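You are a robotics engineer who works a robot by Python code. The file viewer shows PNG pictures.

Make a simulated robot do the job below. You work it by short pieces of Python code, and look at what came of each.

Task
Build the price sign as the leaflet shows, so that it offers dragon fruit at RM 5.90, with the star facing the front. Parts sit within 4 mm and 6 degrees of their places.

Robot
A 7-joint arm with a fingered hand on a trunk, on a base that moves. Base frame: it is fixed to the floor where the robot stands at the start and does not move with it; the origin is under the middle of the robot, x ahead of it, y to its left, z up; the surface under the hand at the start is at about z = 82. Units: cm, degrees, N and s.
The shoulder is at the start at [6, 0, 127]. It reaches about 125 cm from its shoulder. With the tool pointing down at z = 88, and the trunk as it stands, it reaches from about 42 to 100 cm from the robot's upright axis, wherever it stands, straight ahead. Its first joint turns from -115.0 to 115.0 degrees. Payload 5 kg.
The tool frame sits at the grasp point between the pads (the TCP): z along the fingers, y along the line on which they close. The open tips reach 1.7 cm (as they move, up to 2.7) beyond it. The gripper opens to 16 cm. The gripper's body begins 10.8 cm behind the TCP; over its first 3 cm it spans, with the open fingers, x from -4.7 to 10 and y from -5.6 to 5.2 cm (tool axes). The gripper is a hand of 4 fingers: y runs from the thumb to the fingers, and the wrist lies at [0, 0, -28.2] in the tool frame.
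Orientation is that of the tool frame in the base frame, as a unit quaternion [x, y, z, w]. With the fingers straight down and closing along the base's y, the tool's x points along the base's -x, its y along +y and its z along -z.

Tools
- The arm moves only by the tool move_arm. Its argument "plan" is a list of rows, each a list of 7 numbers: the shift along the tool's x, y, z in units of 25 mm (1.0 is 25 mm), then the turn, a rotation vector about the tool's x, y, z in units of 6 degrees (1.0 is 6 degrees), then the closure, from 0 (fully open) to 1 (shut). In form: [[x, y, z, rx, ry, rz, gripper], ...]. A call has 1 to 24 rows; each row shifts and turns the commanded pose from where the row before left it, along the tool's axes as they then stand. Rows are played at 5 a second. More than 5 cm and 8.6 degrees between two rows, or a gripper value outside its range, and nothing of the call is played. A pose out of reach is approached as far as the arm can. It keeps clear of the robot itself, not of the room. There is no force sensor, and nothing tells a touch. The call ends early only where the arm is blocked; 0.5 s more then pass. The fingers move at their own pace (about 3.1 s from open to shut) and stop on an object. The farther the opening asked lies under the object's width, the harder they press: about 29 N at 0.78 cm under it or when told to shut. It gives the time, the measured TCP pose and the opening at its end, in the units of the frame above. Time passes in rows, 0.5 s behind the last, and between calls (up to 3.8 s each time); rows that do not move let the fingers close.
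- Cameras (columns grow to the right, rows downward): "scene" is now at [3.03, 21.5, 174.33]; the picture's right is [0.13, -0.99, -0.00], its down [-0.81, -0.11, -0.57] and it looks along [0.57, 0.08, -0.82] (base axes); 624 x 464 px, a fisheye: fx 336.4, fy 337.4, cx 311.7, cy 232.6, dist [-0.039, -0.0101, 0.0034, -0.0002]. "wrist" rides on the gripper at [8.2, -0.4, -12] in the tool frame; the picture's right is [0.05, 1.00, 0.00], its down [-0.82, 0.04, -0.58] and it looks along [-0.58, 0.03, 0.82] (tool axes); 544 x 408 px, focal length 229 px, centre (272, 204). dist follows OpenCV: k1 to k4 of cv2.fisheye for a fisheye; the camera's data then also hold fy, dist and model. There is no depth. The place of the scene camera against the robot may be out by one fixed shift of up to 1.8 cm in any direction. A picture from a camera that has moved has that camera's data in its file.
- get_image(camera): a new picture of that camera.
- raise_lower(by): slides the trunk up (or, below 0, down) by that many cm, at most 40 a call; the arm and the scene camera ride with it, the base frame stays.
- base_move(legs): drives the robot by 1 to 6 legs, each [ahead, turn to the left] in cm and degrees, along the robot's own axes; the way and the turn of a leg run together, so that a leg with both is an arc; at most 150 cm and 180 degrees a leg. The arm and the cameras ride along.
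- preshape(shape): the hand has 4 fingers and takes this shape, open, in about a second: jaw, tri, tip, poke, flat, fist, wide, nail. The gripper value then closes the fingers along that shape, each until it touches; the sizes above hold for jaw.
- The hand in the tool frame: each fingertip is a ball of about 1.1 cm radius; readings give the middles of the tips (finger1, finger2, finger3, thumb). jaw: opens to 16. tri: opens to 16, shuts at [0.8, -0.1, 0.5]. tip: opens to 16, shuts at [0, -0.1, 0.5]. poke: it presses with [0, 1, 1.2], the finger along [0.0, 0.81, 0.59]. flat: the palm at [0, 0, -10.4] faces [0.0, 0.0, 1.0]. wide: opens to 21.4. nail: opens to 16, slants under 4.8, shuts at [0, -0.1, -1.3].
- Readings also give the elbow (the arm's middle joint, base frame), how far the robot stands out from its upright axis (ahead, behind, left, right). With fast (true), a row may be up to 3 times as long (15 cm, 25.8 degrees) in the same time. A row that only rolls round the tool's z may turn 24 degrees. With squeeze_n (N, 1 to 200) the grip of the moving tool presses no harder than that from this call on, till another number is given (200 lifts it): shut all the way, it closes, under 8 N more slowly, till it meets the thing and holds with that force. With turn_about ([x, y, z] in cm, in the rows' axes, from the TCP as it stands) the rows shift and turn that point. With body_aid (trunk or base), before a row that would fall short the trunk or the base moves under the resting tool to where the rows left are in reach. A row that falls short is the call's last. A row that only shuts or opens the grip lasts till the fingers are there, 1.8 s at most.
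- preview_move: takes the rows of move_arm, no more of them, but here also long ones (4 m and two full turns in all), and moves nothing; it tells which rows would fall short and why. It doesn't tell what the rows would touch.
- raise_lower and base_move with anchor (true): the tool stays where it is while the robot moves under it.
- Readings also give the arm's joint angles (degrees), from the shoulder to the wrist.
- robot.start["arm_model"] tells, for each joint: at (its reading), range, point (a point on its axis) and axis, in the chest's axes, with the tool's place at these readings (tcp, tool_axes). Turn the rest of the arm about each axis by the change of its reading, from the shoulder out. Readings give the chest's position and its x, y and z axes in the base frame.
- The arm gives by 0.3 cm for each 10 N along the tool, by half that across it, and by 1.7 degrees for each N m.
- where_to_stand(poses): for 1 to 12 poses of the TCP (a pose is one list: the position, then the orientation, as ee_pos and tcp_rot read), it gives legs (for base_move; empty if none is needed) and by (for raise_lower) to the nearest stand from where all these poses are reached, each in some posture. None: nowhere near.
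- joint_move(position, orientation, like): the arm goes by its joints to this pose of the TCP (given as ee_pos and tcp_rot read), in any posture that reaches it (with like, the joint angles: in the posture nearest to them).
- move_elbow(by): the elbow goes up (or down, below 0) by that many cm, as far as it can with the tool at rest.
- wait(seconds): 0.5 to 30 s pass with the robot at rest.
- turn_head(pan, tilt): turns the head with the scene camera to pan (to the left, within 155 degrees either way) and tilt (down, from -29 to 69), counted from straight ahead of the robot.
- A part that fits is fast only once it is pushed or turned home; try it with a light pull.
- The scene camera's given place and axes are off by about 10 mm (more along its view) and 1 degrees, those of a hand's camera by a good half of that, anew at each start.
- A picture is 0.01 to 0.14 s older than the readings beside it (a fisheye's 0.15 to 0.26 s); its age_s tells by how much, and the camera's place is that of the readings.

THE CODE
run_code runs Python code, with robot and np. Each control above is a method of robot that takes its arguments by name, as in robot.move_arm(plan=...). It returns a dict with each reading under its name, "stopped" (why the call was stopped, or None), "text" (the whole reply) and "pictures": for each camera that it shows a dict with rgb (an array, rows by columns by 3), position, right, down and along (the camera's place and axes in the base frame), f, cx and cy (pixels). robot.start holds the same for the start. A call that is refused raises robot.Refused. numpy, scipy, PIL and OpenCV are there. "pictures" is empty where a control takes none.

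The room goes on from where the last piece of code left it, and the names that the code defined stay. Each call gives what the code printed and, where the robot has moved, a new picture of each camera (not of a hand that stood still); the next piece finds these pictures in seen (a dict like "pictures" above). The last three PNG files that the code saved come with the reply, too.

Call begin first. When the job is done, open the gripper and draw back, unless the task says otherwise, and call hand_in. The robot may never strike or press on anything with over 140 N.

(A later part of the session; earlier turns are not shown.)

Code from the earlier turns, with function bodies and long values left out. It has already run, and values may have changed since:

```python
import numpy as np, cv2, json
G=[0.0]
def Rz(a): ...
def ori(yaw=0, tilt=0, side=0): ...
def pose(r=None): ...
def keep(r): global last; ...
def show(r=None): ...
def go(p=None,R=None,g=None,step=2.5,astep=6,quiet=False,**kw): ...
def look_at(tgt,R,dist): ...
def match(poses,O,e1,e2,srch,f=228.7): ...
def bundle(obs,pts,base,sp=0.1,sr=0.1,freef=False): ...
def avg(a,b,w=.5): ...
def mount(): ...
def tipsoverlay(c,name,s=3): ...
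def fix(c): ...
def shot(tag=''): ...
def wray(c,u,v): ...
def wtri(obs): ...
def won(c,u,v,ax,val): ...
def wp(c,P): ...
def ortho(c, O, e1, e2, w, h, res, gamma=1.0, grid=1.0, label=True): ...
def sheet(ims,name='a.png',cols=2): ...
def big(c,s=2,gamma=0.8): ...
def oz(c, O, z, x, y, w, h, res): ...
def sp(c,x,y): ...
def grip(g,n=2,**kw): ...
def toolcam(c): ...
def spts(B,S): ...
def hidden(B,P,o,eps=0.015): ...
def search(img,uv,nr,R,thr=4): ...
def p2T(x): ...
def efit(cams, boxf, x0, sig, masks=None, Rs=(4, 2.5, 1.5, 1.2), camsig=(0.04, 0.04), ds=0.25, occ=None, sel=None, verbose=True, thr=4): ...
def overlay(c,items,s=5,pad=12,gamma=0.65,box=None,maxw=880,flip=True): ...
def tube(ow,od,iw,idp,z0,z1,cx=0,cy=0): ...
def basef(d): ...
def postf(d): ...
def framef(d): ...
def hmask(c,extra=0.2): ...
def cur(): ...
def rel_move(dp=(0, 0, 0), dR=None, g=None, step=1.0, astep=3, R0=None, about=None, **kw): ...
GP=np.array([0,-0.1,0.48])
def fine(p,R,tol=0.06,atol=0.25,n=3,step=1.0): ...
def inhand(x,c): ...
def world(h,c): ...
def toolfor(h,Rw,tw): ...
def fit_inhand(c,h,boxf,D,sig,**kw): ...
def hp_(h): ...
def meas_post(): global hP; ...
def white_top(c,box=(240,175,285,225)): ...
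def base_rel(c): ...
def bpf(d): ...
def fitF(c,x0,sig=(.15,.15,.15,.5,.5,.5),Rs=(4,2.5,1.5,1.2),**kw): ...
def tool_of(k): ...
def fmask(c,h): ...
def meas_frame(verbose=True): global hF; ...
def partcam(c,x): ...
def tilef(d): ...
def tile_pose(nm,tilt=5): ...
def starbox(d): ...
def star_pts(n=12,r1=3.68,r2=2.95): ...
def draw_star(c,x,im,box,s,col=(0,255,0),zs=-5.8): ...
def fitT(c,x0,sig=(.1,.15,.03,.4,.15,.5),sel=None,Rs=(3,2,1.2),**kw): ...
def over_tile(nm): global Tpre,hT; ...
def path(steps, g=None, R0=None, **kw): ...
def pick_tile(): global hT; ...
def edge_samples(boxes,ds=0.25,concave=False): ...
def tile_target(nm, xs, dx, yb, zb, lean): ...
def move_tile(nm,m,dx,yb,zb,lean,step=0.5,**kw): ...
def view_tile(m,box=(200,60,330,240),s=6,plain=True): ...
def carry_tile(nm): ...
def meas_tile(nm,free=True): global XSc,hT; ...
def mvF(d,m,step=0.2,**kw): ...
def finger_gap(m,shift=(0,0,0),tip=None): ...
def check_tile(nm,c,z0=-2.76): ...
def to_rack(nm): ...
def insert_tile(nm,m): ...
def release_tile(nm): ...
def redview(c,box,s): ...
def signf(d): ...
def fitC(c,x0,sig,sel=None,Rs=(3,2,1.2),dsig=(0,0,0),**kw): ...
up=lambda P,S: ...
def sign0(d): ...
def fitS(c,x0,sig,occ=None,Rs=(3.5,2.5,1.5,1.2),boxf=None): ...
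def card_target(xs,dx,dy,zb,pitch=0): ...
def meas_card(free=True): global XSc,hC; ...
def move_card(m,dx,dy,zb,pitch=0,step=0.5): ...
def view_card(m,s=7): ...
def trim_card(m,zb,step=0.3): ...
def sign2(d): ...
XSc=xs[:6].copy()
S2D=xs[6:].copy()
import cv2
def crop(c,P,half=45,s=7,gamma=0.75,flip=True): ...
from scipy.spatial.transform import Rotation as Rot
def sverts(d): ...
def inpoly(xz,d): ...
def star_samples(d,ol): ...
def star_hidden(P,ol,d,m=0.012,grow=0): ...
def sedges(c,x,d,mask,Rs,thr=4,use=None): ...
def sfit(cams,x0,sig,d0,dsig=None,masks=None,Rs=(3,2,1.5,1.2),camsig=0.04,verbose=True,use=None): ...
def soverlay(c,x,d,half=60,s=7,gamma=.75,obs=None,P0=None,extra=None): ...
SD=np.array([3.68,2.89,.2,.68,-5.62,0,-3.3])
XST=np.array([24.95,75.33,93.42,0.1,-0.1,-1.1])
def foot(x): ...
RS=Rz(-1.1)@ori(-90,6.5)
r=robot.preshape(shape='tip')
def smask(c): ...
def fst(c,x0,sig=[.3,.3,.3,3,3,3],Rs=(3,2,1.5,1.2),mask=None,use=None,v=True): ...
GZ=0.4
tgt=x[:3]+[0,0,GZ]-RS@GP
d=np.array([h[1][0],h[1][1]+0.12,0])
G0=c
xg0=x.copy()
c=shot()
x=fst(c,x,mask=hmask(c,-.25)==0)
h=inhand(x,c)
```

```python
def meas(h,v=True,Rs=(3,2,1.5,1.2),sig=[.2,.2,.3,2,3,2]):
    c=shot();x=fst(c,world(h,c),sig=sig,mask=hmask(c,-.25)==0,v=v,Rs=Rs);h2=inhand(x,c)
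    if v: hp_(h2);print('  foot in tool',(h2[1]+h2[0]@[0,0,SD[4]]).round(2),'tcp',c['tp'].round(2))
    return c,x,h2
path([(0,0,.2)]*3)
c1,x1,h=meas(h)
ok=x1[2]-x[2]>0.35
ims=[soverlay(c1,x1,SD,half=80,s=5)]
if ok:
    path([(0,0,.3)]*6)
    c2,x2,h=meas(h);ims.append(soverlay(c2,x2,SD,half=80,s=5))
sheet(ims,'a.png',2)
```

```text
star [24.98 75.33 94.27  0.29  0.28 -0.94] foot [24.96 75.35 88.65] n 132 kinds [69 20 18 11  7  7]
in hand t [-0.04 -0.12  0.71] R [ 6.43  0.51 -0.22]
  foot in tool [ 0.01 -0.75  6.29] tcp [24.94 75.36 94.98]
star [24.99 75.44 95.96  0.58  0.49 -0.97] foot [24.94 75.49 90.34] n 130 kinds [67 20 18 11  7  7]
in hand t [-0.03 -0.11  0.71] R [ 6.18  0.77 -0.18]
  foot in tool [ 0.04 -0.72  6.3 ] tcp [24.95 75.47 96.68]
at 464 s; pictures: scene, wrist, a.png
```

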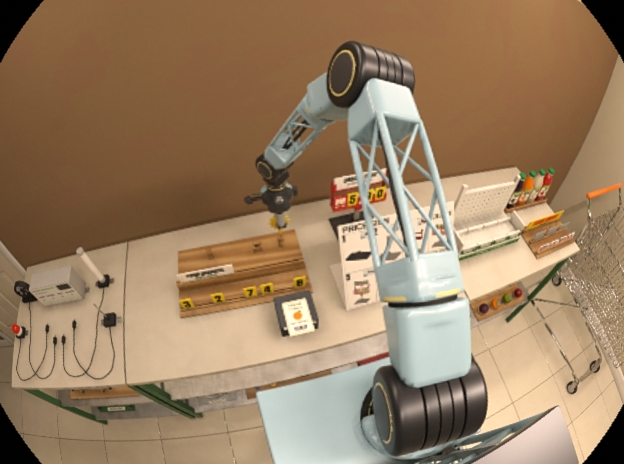

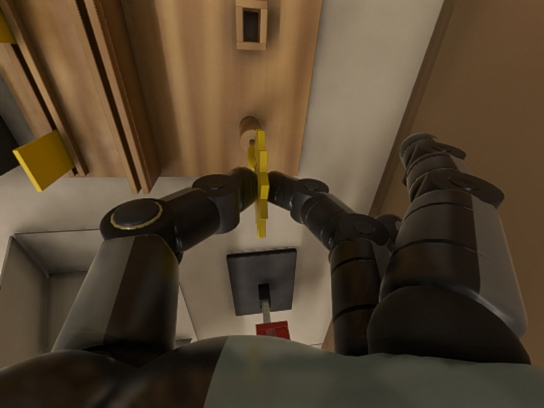

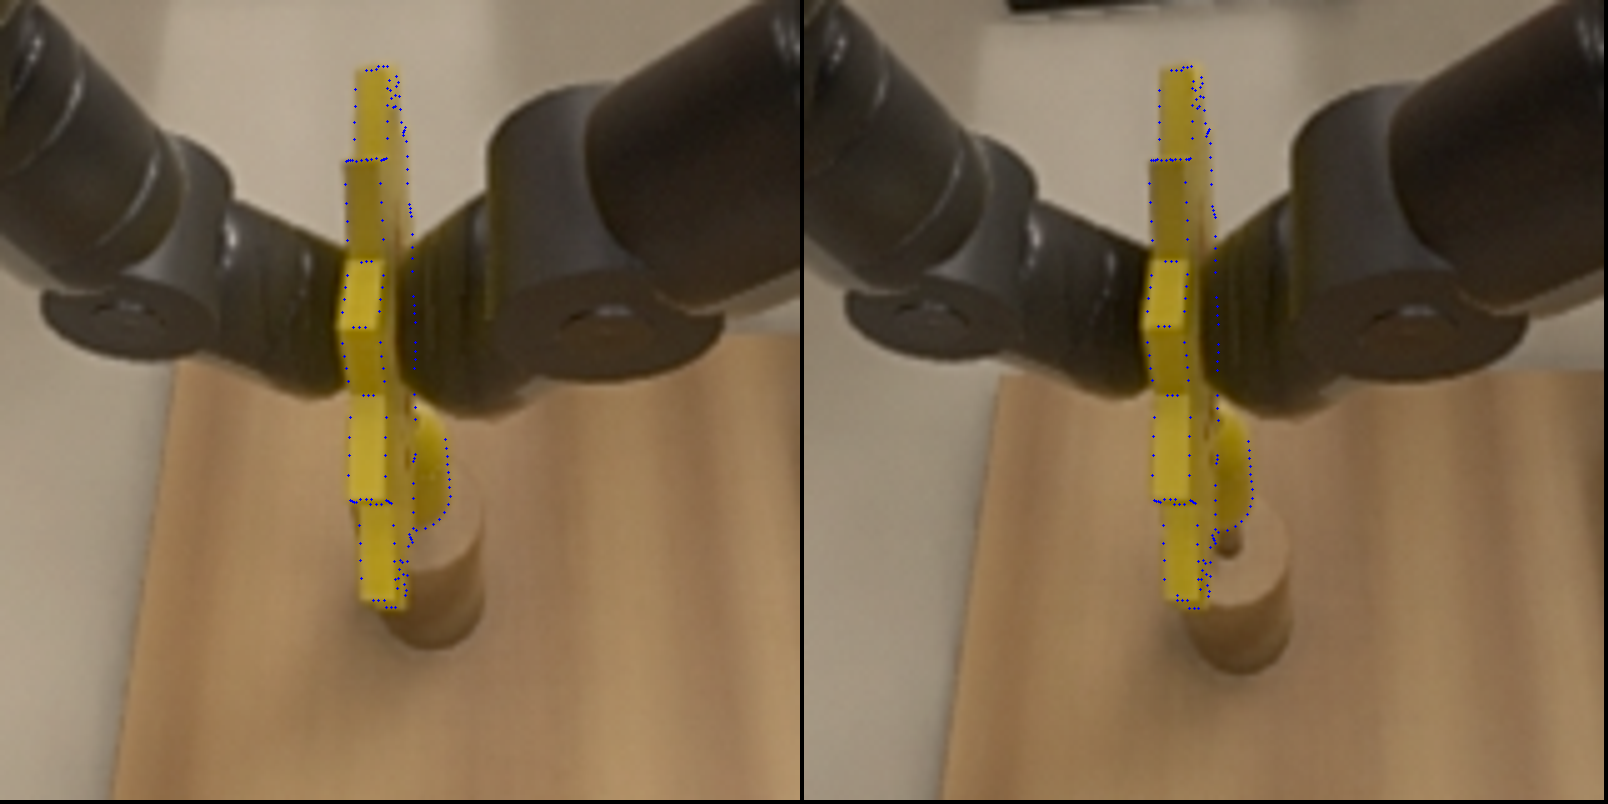

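```python
path([(0,0,.5)]*4+[(0,0,1)]*3)
Rf,tf=p2T(XSc)
pinW=tf+Rf@[11.07,1.36,15.95];print(pinW)
Rw=Rz(XSc[5])
out=toolfor(h,Rw,pinW+[0,1.0,4-SD[4]]);print(out)
p0,R0=pose()
go([p0[0],p0[1],124],R0,step=2)
```

```text
[ 66.1   78.94 108.41]
(array([ 66.06,  79.97, 118.75]), array([[-1.  , -0.04,  0.01],
       [-0.04,  0.99,  0.11],
       [-0.01,  0.11, -0.99]]))
t 468.8 tcp [ 24.98  75.29 123.79] z [ 0.    0.11 -0.99] y [0.02 0.99 0.11] w 0.6 j [17.4, 38.5, 34.4, 92.4, -28.4, 51.2, 28.1] elbow [ 40.43  34.38 174.06]
   err [ 0.05 -0.16 -0.21] [0. 0. 0.]
at 469 s; pictures: scene, wrist
```

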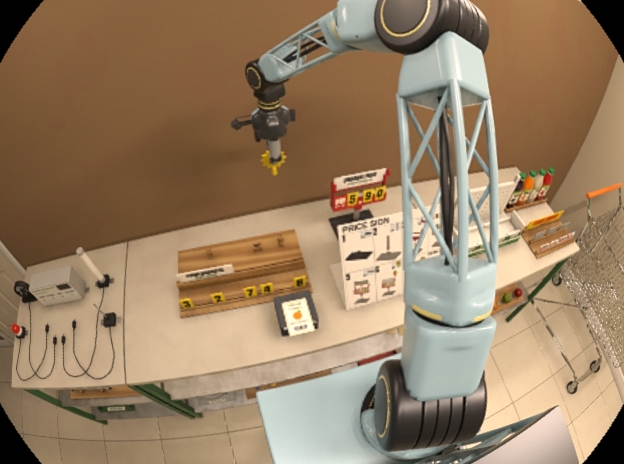

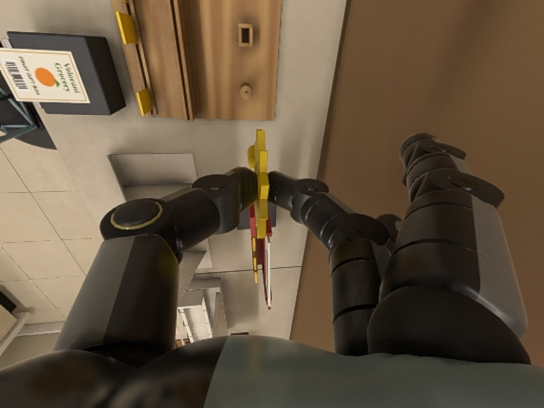

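```python
tp,tR=out
go([tp[0],tp[1],124],tR,step=2)
go([tp[0],tp[1],119.5],tR,step=1)
c,x,h=meas(h)
sheet([big(c,1.6),soverlay(c,x,SD,half=90,s=5)],'a.png',2)
```

```text
t 473.5 tcp [ 66.1   80.25 124.11] z [ 0.01  0.12 -0.99] y [-0.04  0.99  0.12] w 0.6 j [42.3, 50.8, 34.7, 69.5, -28.0, 61.2, -9.5] elbow [ 58.12  33.17 165.99]
   err [0.04 0.28 0.11] [-0.53 -0.13  0.09]
t 474.8 tcp [ 65.78  79.88 119.51] z [ 0.01  0.11 -0.99] y [-0.05  0.99  0.11] w 0.6 j [42.3, 53.0, 34.3, 71.5, -29.7, 58.0, -8.7] elbow [ 59.14  34.31 164.16]
   err [-0.27 -0.09  0.01] [-0.02 -0.08 -0.58]
star [ 65.95  79.81 118.85   0.3   -0.09   2.7 ] foot [ 65.96  79.83 113.23] n 122 kinds [64 18 15 11  7  7]
in hand t [-0.04 -0.1   0.72] R [ 5.94  0.65 -0.12]
  foot in tool [ 0.02 -0.69  6.3 ] tcp [ 65.9   79.83 119.57]
at 475 s; pictures: scene, wrist, a.png
```

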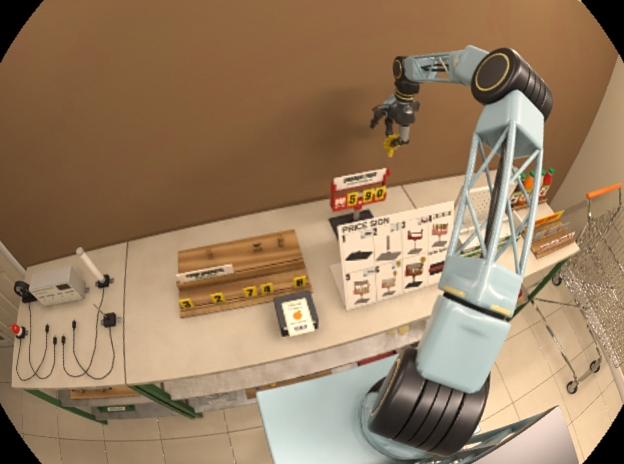

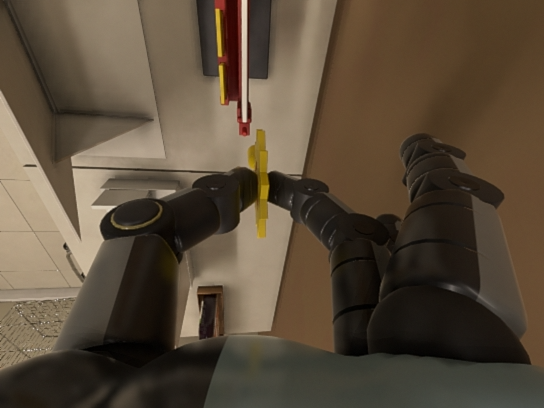

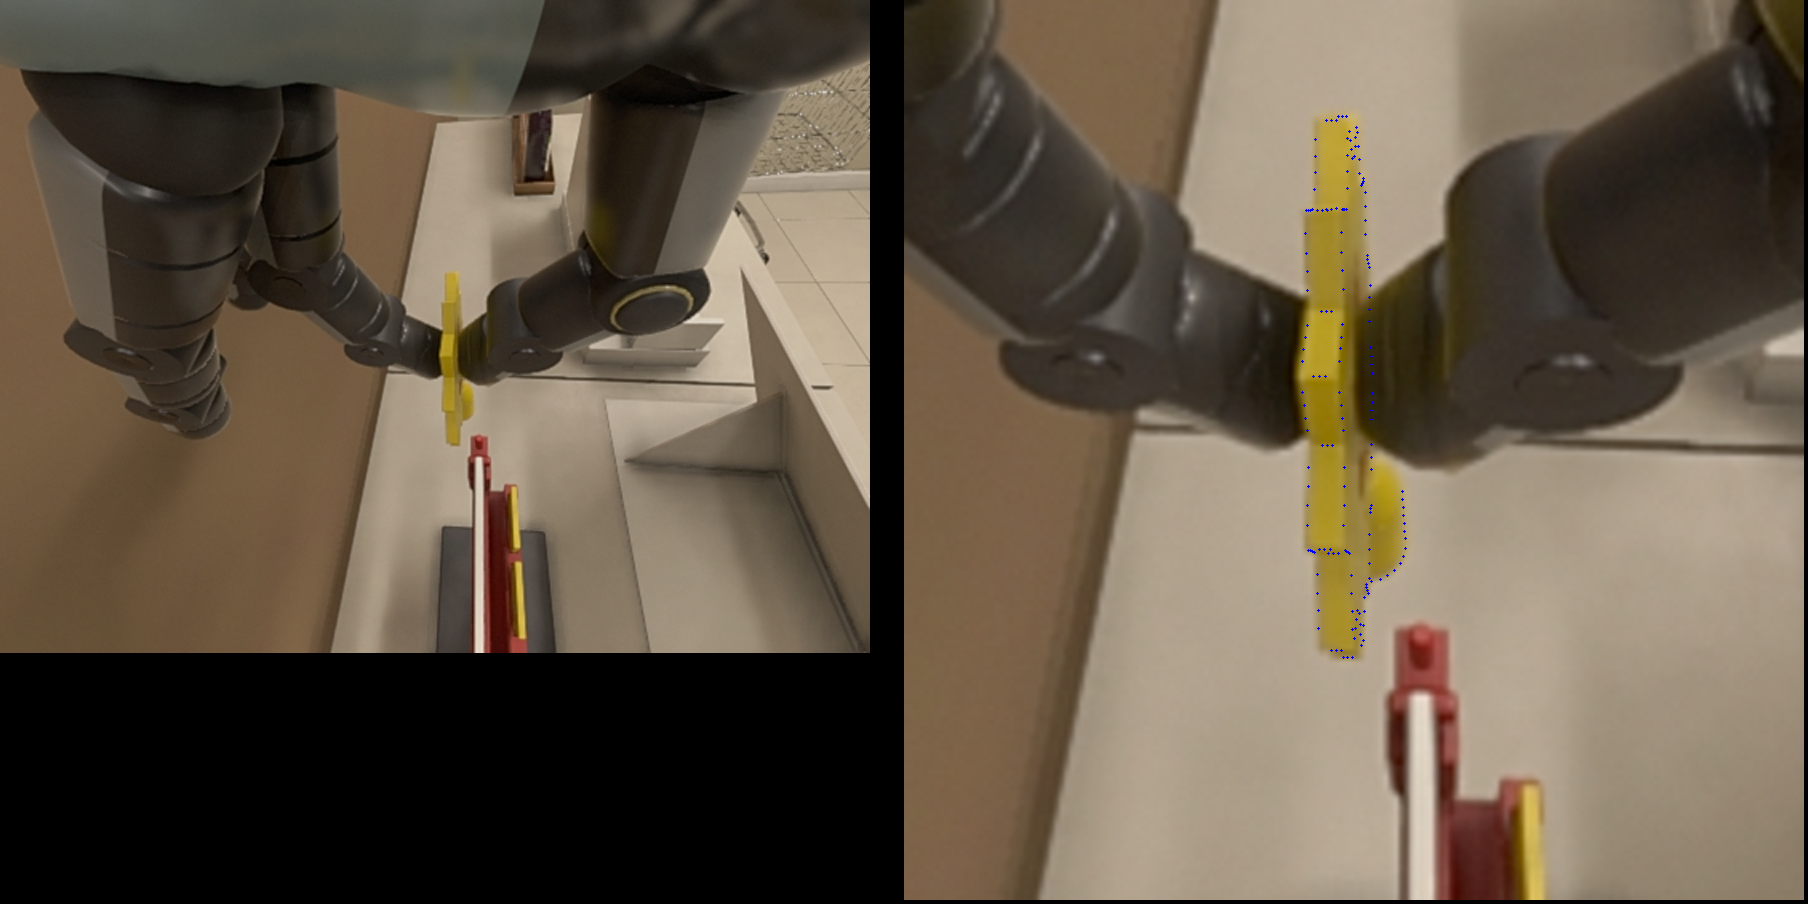

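```python
def starmask(c,x,grow=3):
    R,t=p2T(x);V=sverts(SD)
    P=np.array([[a,s*SD[2],b] for a,b in V for s in(-1,1)]);m=np.zeros((408,544),np.uint8)
    cv2.fillConvexPoly(m,cv2.convexHull(np.round(wp(c,P@R.T+t)).astype(np.int32)),1)
    a=np.linspace(0,2*np.pi,24);P=np.array([[SD[3]*np.cos(q),SD[3]*np.sin(q),zz] for q in a for zz in(SD[4],-3)])
    cv2.fillConvexPoly(m,cv2.convexHull(np.round(wp(c,P@R.T+t)).astype(np.int32)),1)
    return cv2.dilate(m,np.ones((2*grow+1,2*grow+1),np.uint8))
SB=sign2(S2D)
def fsign(c,xs,xf0,sig=[.2,.2,.2,.3,.3,.5],Rs=(3.5,2.5,1.5,1.2)):
    m=np.maximum((hmask(c,.15)==0).astype(np.uint8),starmask(c,xs,2))
    o=efit([c],lambda d:SB,xf0,sig,masks=[(1-m).astype(np.uint8)],camsig=(1e-4,1e-4),Rs=Rs,ds=0.15,verbose=False)
    return o
o=fsign(c,x,XSc)
print(type(o), o.keys() if isinstance(o,dict) else [type(k) for k in o])
print(o if not isinstance(o,(dict,tuple)) else '')
```

```text
<class 'tuple'> [<class 'numpy.ndarray'>, <class 'list'>]
at 475 s; pictures: none, as the robot has not moved
```

```python
PINT=np.array([11.07,1.36,15.95])
def signpts(xf):
    R,t=p2T(xf);a=np.linspace(0,2*np.pi,20,endpoint=False)
    top=np.c_[PINT[0]+.27*np.cos(a),PINT[1]+.27*np.sin(a),np.full(20,PINT[2])]
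    bot=top*[1,1,0]+[0,0,14.35]
    def rect(b,z):
        cs=np.array([[b[0],b[2]],[b[1],b[2]],[b[1],b[3]],[b[0],b[3]],[b[0],b[2]]]);o=[]
        for i in range(4):
            n=max(2,int(np.linalg.norm(cs[i+1]-cs[i])/.15))
            o+= [np.r_[cs[i]+(cs[i+1]-cs[i])*k/n,z] for k in range(n)]
        return np.array(o)
    oth=np.vstack([rect(SB[i],SB[i][5]) for i in (21,25,24,23,18,9)])
    return [(top@R.T+t,(0,255,0)),(bot@R.T+t,(0,255,255)),(oth@R.T+t,(0,0,255))]
def relF(xs,xf):
    Rs_,ts=p2T(xs);R,t=p2T(xf)
    f=R.T@(foot(xs)-t)-PINT;rv=Rot.from_matrix(R.T@Rs_).as_rotvec(degrees=True)
    print('  sign',np.round(xf[:6],2),' foot-pin',f.round(2),'rot',rv.round(2));return f,rv
xf=o[0][:6];relF(x,xf)
Rf,tf=p2T(xf)
sheet([soverlay(c,x,SD,half=45,s=10,P0=tf+Rf@[9,1,14],extra=signpts(xf)),np.array(crop(c,tf+Rf@[9,1,14],45,10))],'a.png',2)
H1=(c,x,xf)
```

```text
sign [55.07 77.2  92.48  0.04 -0.08  2.22]  foot-pin [-0.06  0.86  4.78] rot [ 0.26 -0.02  0.47]
at 475 s; pictures: a.png
```

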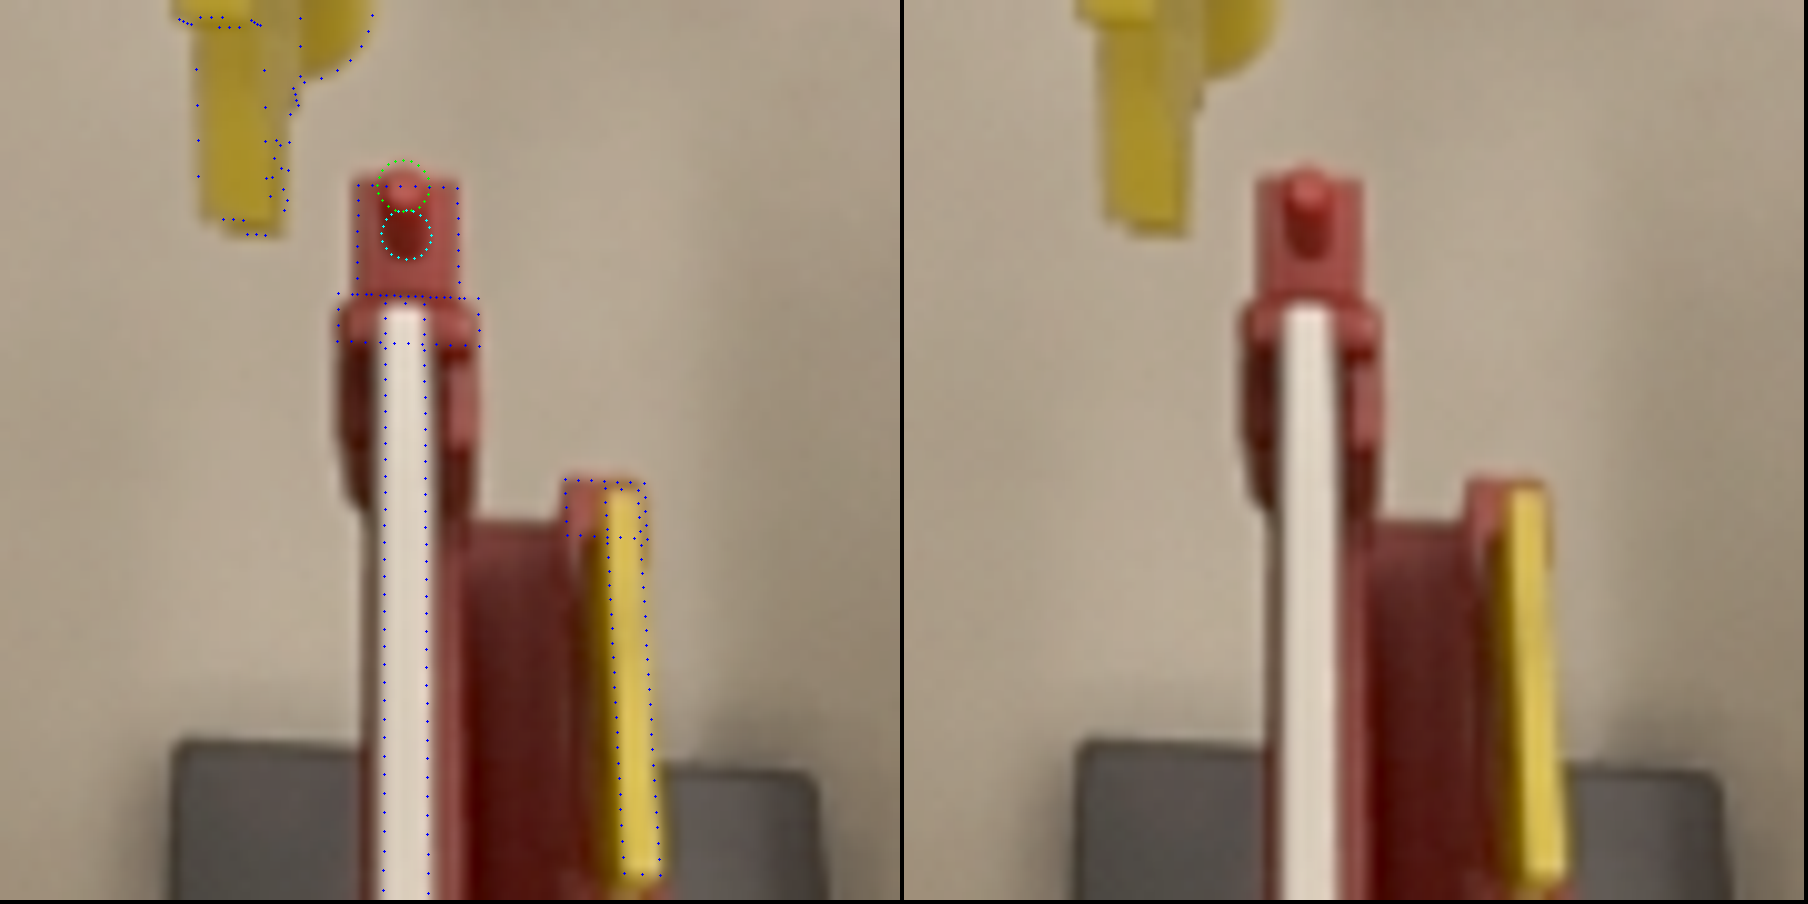

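```python
def both(h,xf,v=True):
    c,x,h=meas(h,v=False);xf=fsign(c,x,xf)[0][:6];f,rv=relF(x,xf)
    print('  inhand',h[1].round(2),'foot in tool',(h[1]+h[0]@[0,0,SD[4]]).round(2),'tcp',c['tp'].round(2))
    return c,x,h,xf,f,rv
def view(c,x,xf,half=40,s=11):
    Rf,tf=p2T(xf);P0=tf+Rf@[10.5,1.2,15]
    return [soverlay(c,x,SD,half=half,s=s,P0=P0,extra=signpts(xf)),np.array(crop(c,P0,half,s))]
rel_move(Rf@np.array([0.05,0,-4.05]),step=0.6)
c,x,h,xf,f,rv=both(h,xf)
H2=(c,x,xf)
sheet(view(c,x,xf),'a.png',2)
```

```text
sign [55.1  77.34 93.    0.5  -0.33  2.33]  foot-pin [0.21 1.01 0.06] rot [-0.22  0.21  0.42]
  inhand [-0.03 -0.1   0.7 ] foot in tool [ 0.03 -0.69  6.29] tcp [ 66.13  80.02 115.43]
at 477 s; pictures: scene, wrist, a.png
```

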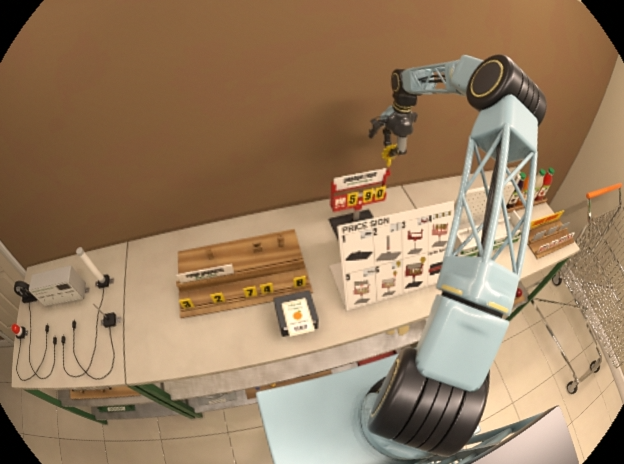

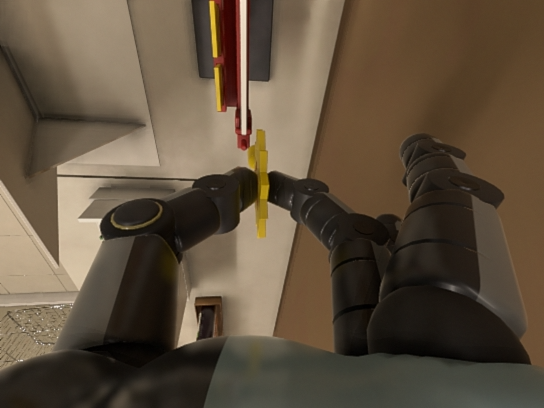

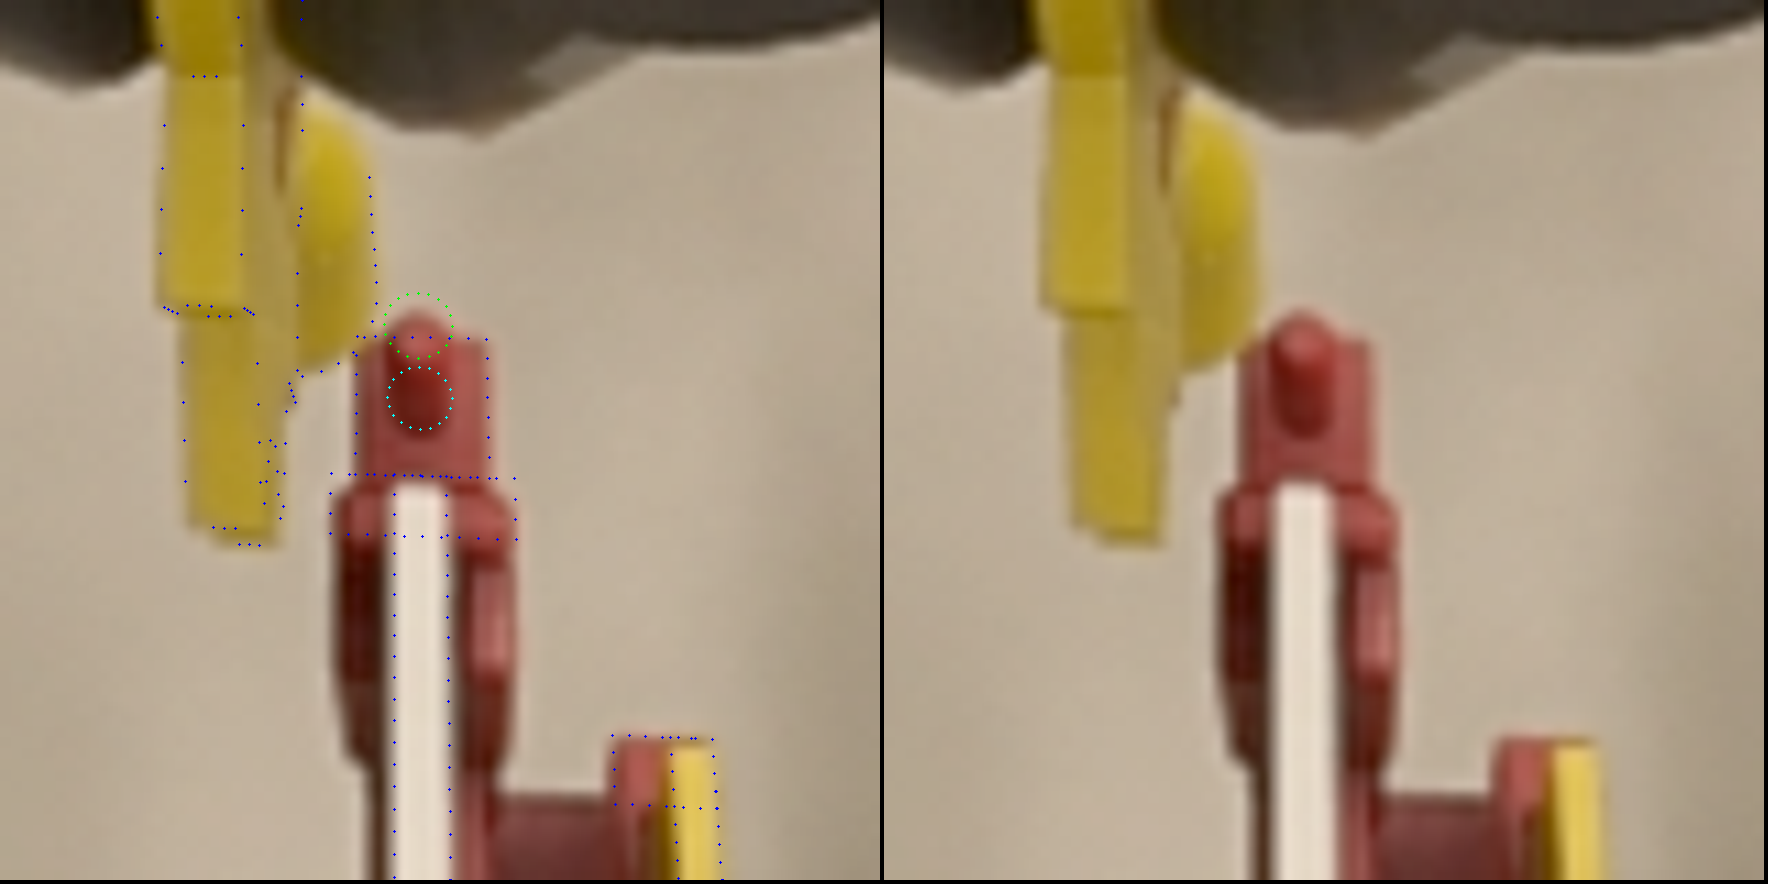

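```python
XF0=np.array([55.12,77.17,92.43,0.04,-0.15,2.28])
def fsign2(c,xs): return fsign(c,xs,XF0,sig=[.2,.2,.002,.01,.01,.05])[0][:6]
def pinpts(xf,c,top=16.0,r=.28,P=None):
    P=PINT if P is None else P
    R,t=p2T(xf);ol=R.T@(c['o']-t);ctr=np.array([P[0],P[1],top-r]);v=ol-ctr;v/=np.linalg.norm(v)
    e1=np.cross(v,[0,0,1]);e1/=np.linalg.norm(e1);e2=np.cross(e1,v)
    a=np.linspace(0,np.pi,12);S=ctr+r*(np.cos(a)[:,None]*e1+np.sin(a)[:,None]*e2)
    hdir=np.r_[v[:2]/np.linalg.norm(v[:2]),0]
    B=np.array([P[0],P[1],14.35])+r*(np.cos(a)[:,None]*e1+np.sin(a)[:,None]*hdir)
    L=[np.array([P[0],P[1],zz])+s*r*e1 for zz in np.linspace(14.35,top-r,6) for s in(-1,1)]
    return np.vstack([S,B,L])@R.T+t
def holepts(x,r=.3):
    R,t=p2T(x);a=np.linspace(0,2*np.pi,20,endpoint=False)
    return np.c_[r*np.cos(a),r*np.sin(a),np.full(20,SD[4])]@R.T+t
def view(c,x,xf,half=30,s=14):
    Rf,tf=p2T(xf);P0=tf+Rf@[10.7,1.4,15]
    return [soverlay(c,x,SD,half=half,s=s,P0=P0,extra=[(pinpts(xf,c),(0,255,0)),signpts(xf)[2],(holepts(x),(255,0,255))]),np.array(crop(c,P0,half,s))]
ims=[]
for (k,xs,_) in (H1,H2):
    xf=fsign2(k,xs);relF(xs,xf);ims+=view(k,xs,xf)
sheet(ims,'a.png',2)
```

```text
sign [55.09 77.2  92.43  0.04 -0.15  2.27]  foot-pin [-0.04  0.86  4.82] rot [0.26 0.05 0.43]
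  sign [55.19 77.23 92.43  0.04 -0.15  2.31]  foot-pin [0.07 1.   0.69] rot [0.23 0.02 0.44]
at 477 s; pictures: a.png
```

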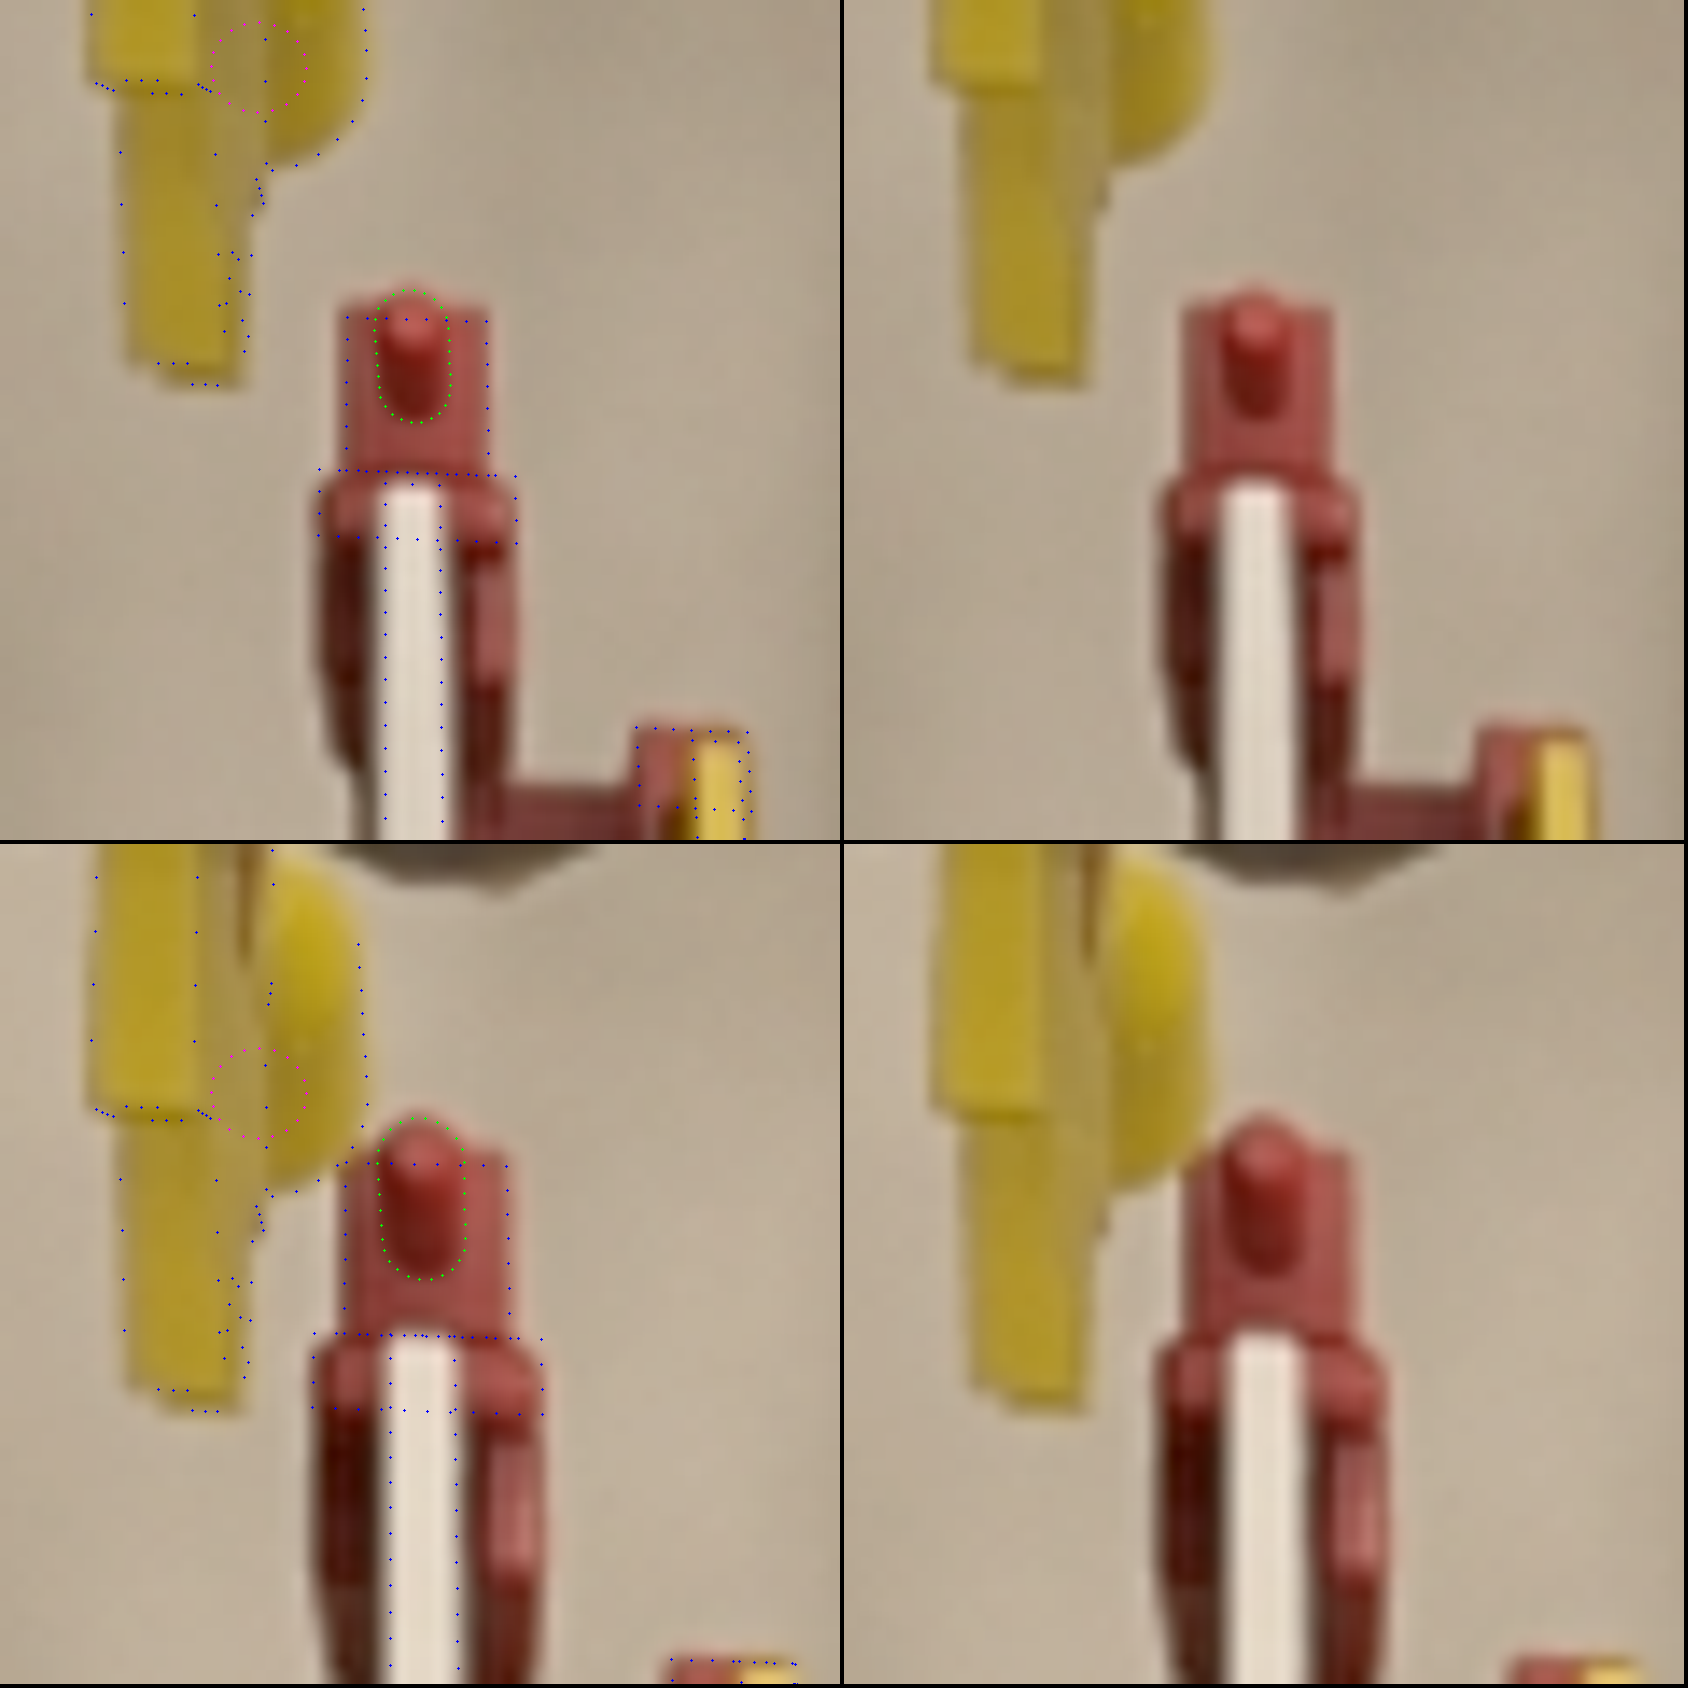

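```python
def both(h):
    c,x,h=meas(h,v=False);xf=fsign2(c,x);f,rv=relF(x,xf)
    print('  inhand',h[1].round(2),'foot in tool',(h[1]+h[0]@[0,0,SD[4]]).round(2),'tcp',c['tp'].round(2))
    return c,x,h,xf,f,rv
Rf,tf=p2T(xf)
rel_move(Rf@np.array([-0.07,-1.0,-0.2]),step=0.25)
c,x,h,xf,f,rv=both(h)
for it in range(3):
    if np.abs(f[:2]).max()<0.05: break
    rel_move(Rf@np.array([-f[0],-f[1],0.35-f[2]]),step=0.2)
    c,x,h,xf,f,rv=both(h)
H3=(c,x,xf)
sheet(view(c,x,xf),'a.png',2)
```

```text
sign [55.03 77.16 92.43  0.03 -0.15  2.28]  foot-pin [0.12 0.   0.47] rot [0.01 0.44 0.26]
  inhand [-0.   -0.1   0.67] foot in tool [ 0.08 -0.68  6.26] tcp [ 66.13  78.98 115.18]
  sign [55.09 77.24 92.43  0.04 -0.15  2.22]  foot-pin [-0.03 -0.02  0.27] rot [-0.07  0.33  0.35]
  inhand [-0.01 -0.1   0.68] foot in tool [ 0.07 -0.68  6.27] tcp [ 66.03  79.03 114.98]
at 479 s; pictures: scene, wrist, a.png
```

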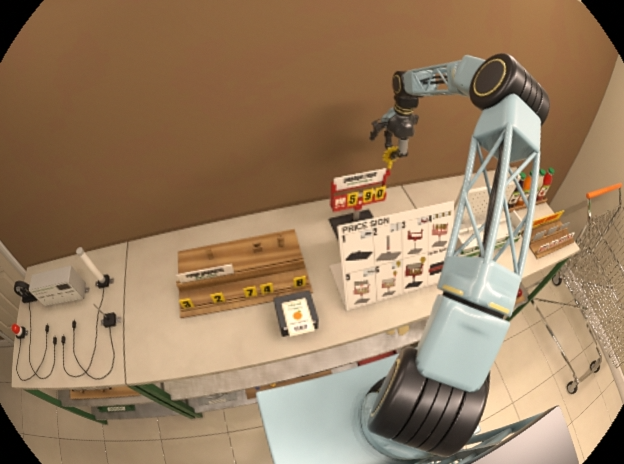

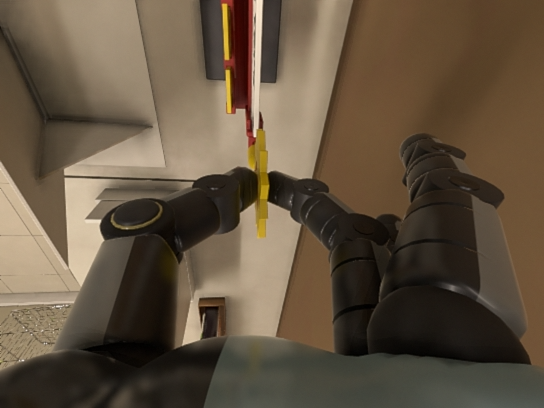

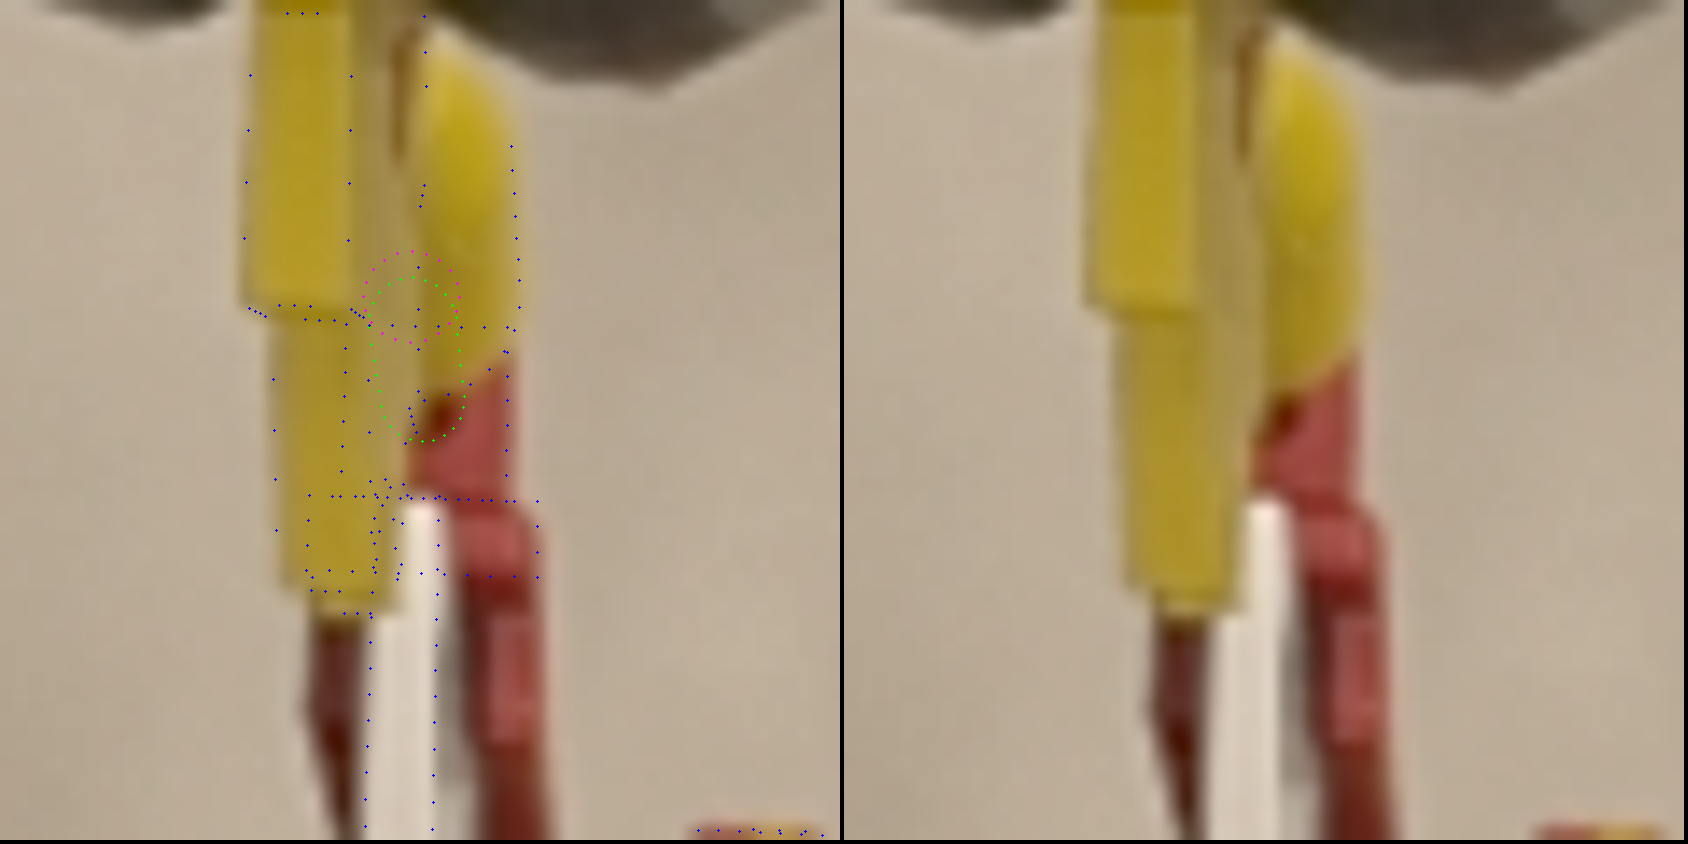

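```python
path([tuple(Rf@[0.005,0.003,-.14])]*5)
c,x,h,xf,f,rv=both(h);hp_(h)
H4=(c,x,xf)
sheet(view(c,x,xf),'a.png',2)
```

```text
sign [55.04 77.23 92.43  0.04 -0.15  2.26]  foot-pin [-0.07 -0.03 -0.46] rot [0.04 0.36 0.31]
  inhand [-0.01 -0.1   0.67] foot in tool [ 0.08 -0.67  6.27] tcp [ 65.95  79.01 114.25]
in hand t [-0.01 -0.1   0.67] R [ 5.77  0.88 -0.07]
at 480 s; pictures: scene, wrist, a.png
```

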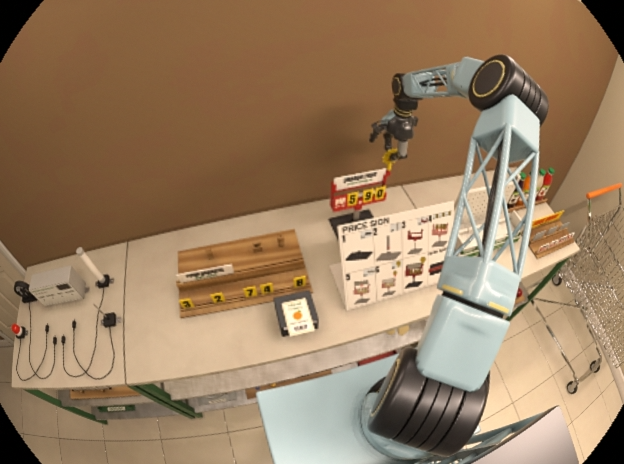

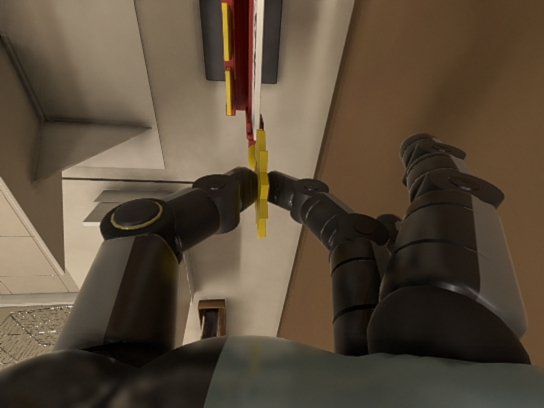

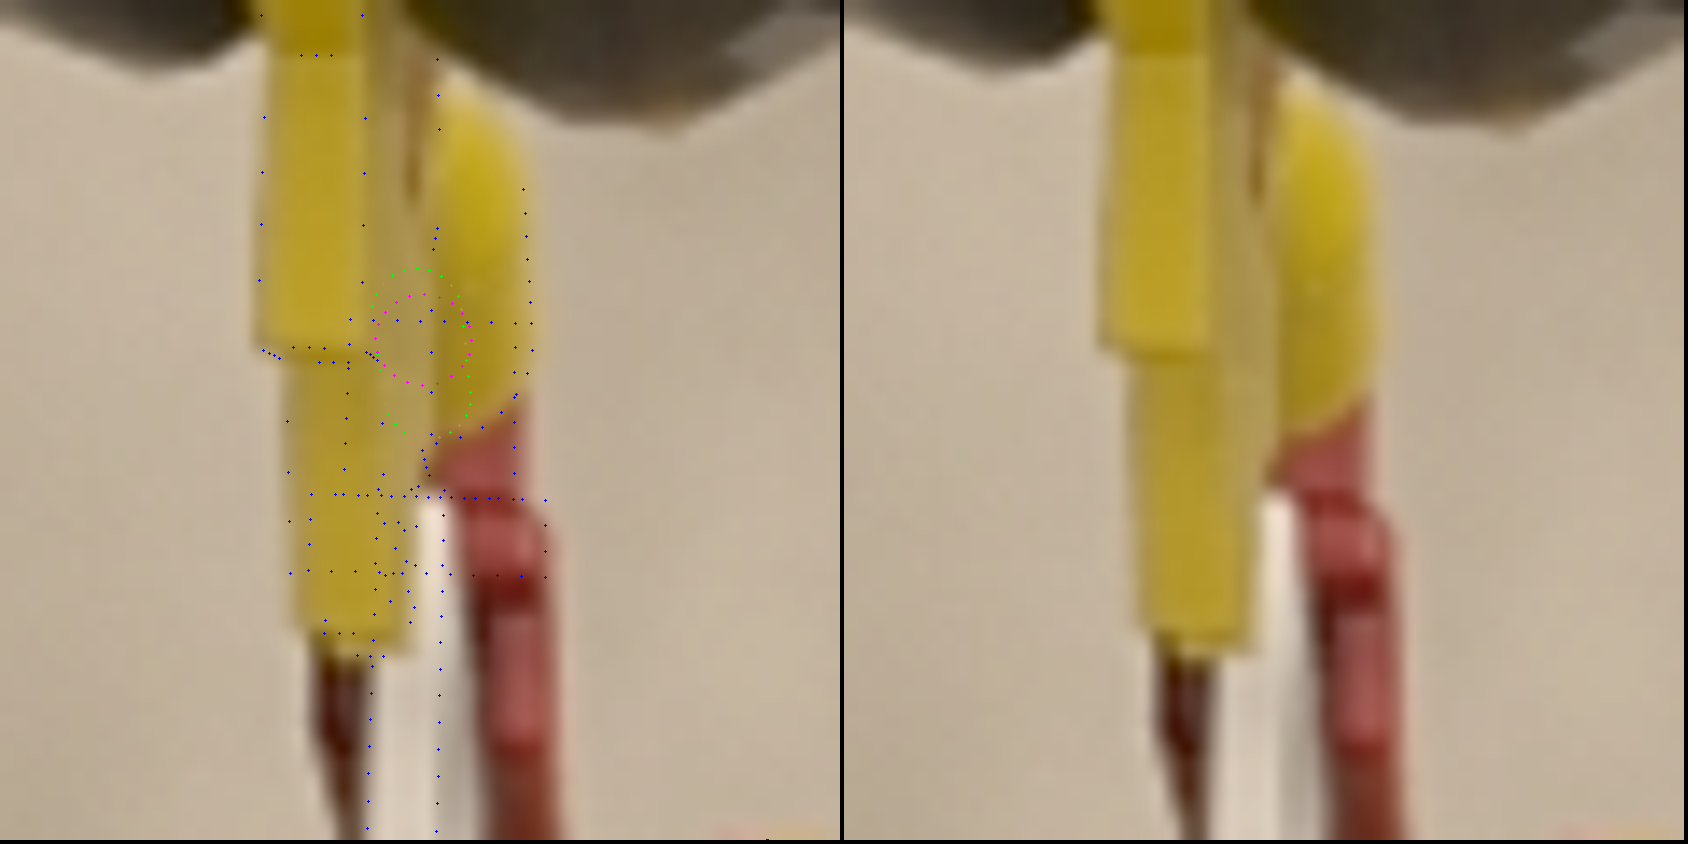

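```python
path([tuple(Rf@[0.01,0.003,-.15])]*6)
c,x,h,xf,f,rv=both(h);hp_(h)
H5=(c,x,xf)
sheet(view(c,x,xf),'a.png',2)
```

```text
sign [55.14 77.23 92.43  0.05 -0.15  2.22]  foot-pin [-0.07 -0.03 -1.28] rot [-0.    0.36  0.34]
  inhand [-0.   -0.1   0.67] foot in tool [ 0.08 -0.67  6.26] tcp [ 66.05  79.01 113.43]
in hand t [-0.   -0.1   0.67] R [ 5.81  0.87 -0.04]
at 482 s; pictures: scene, wrist, a.png
```

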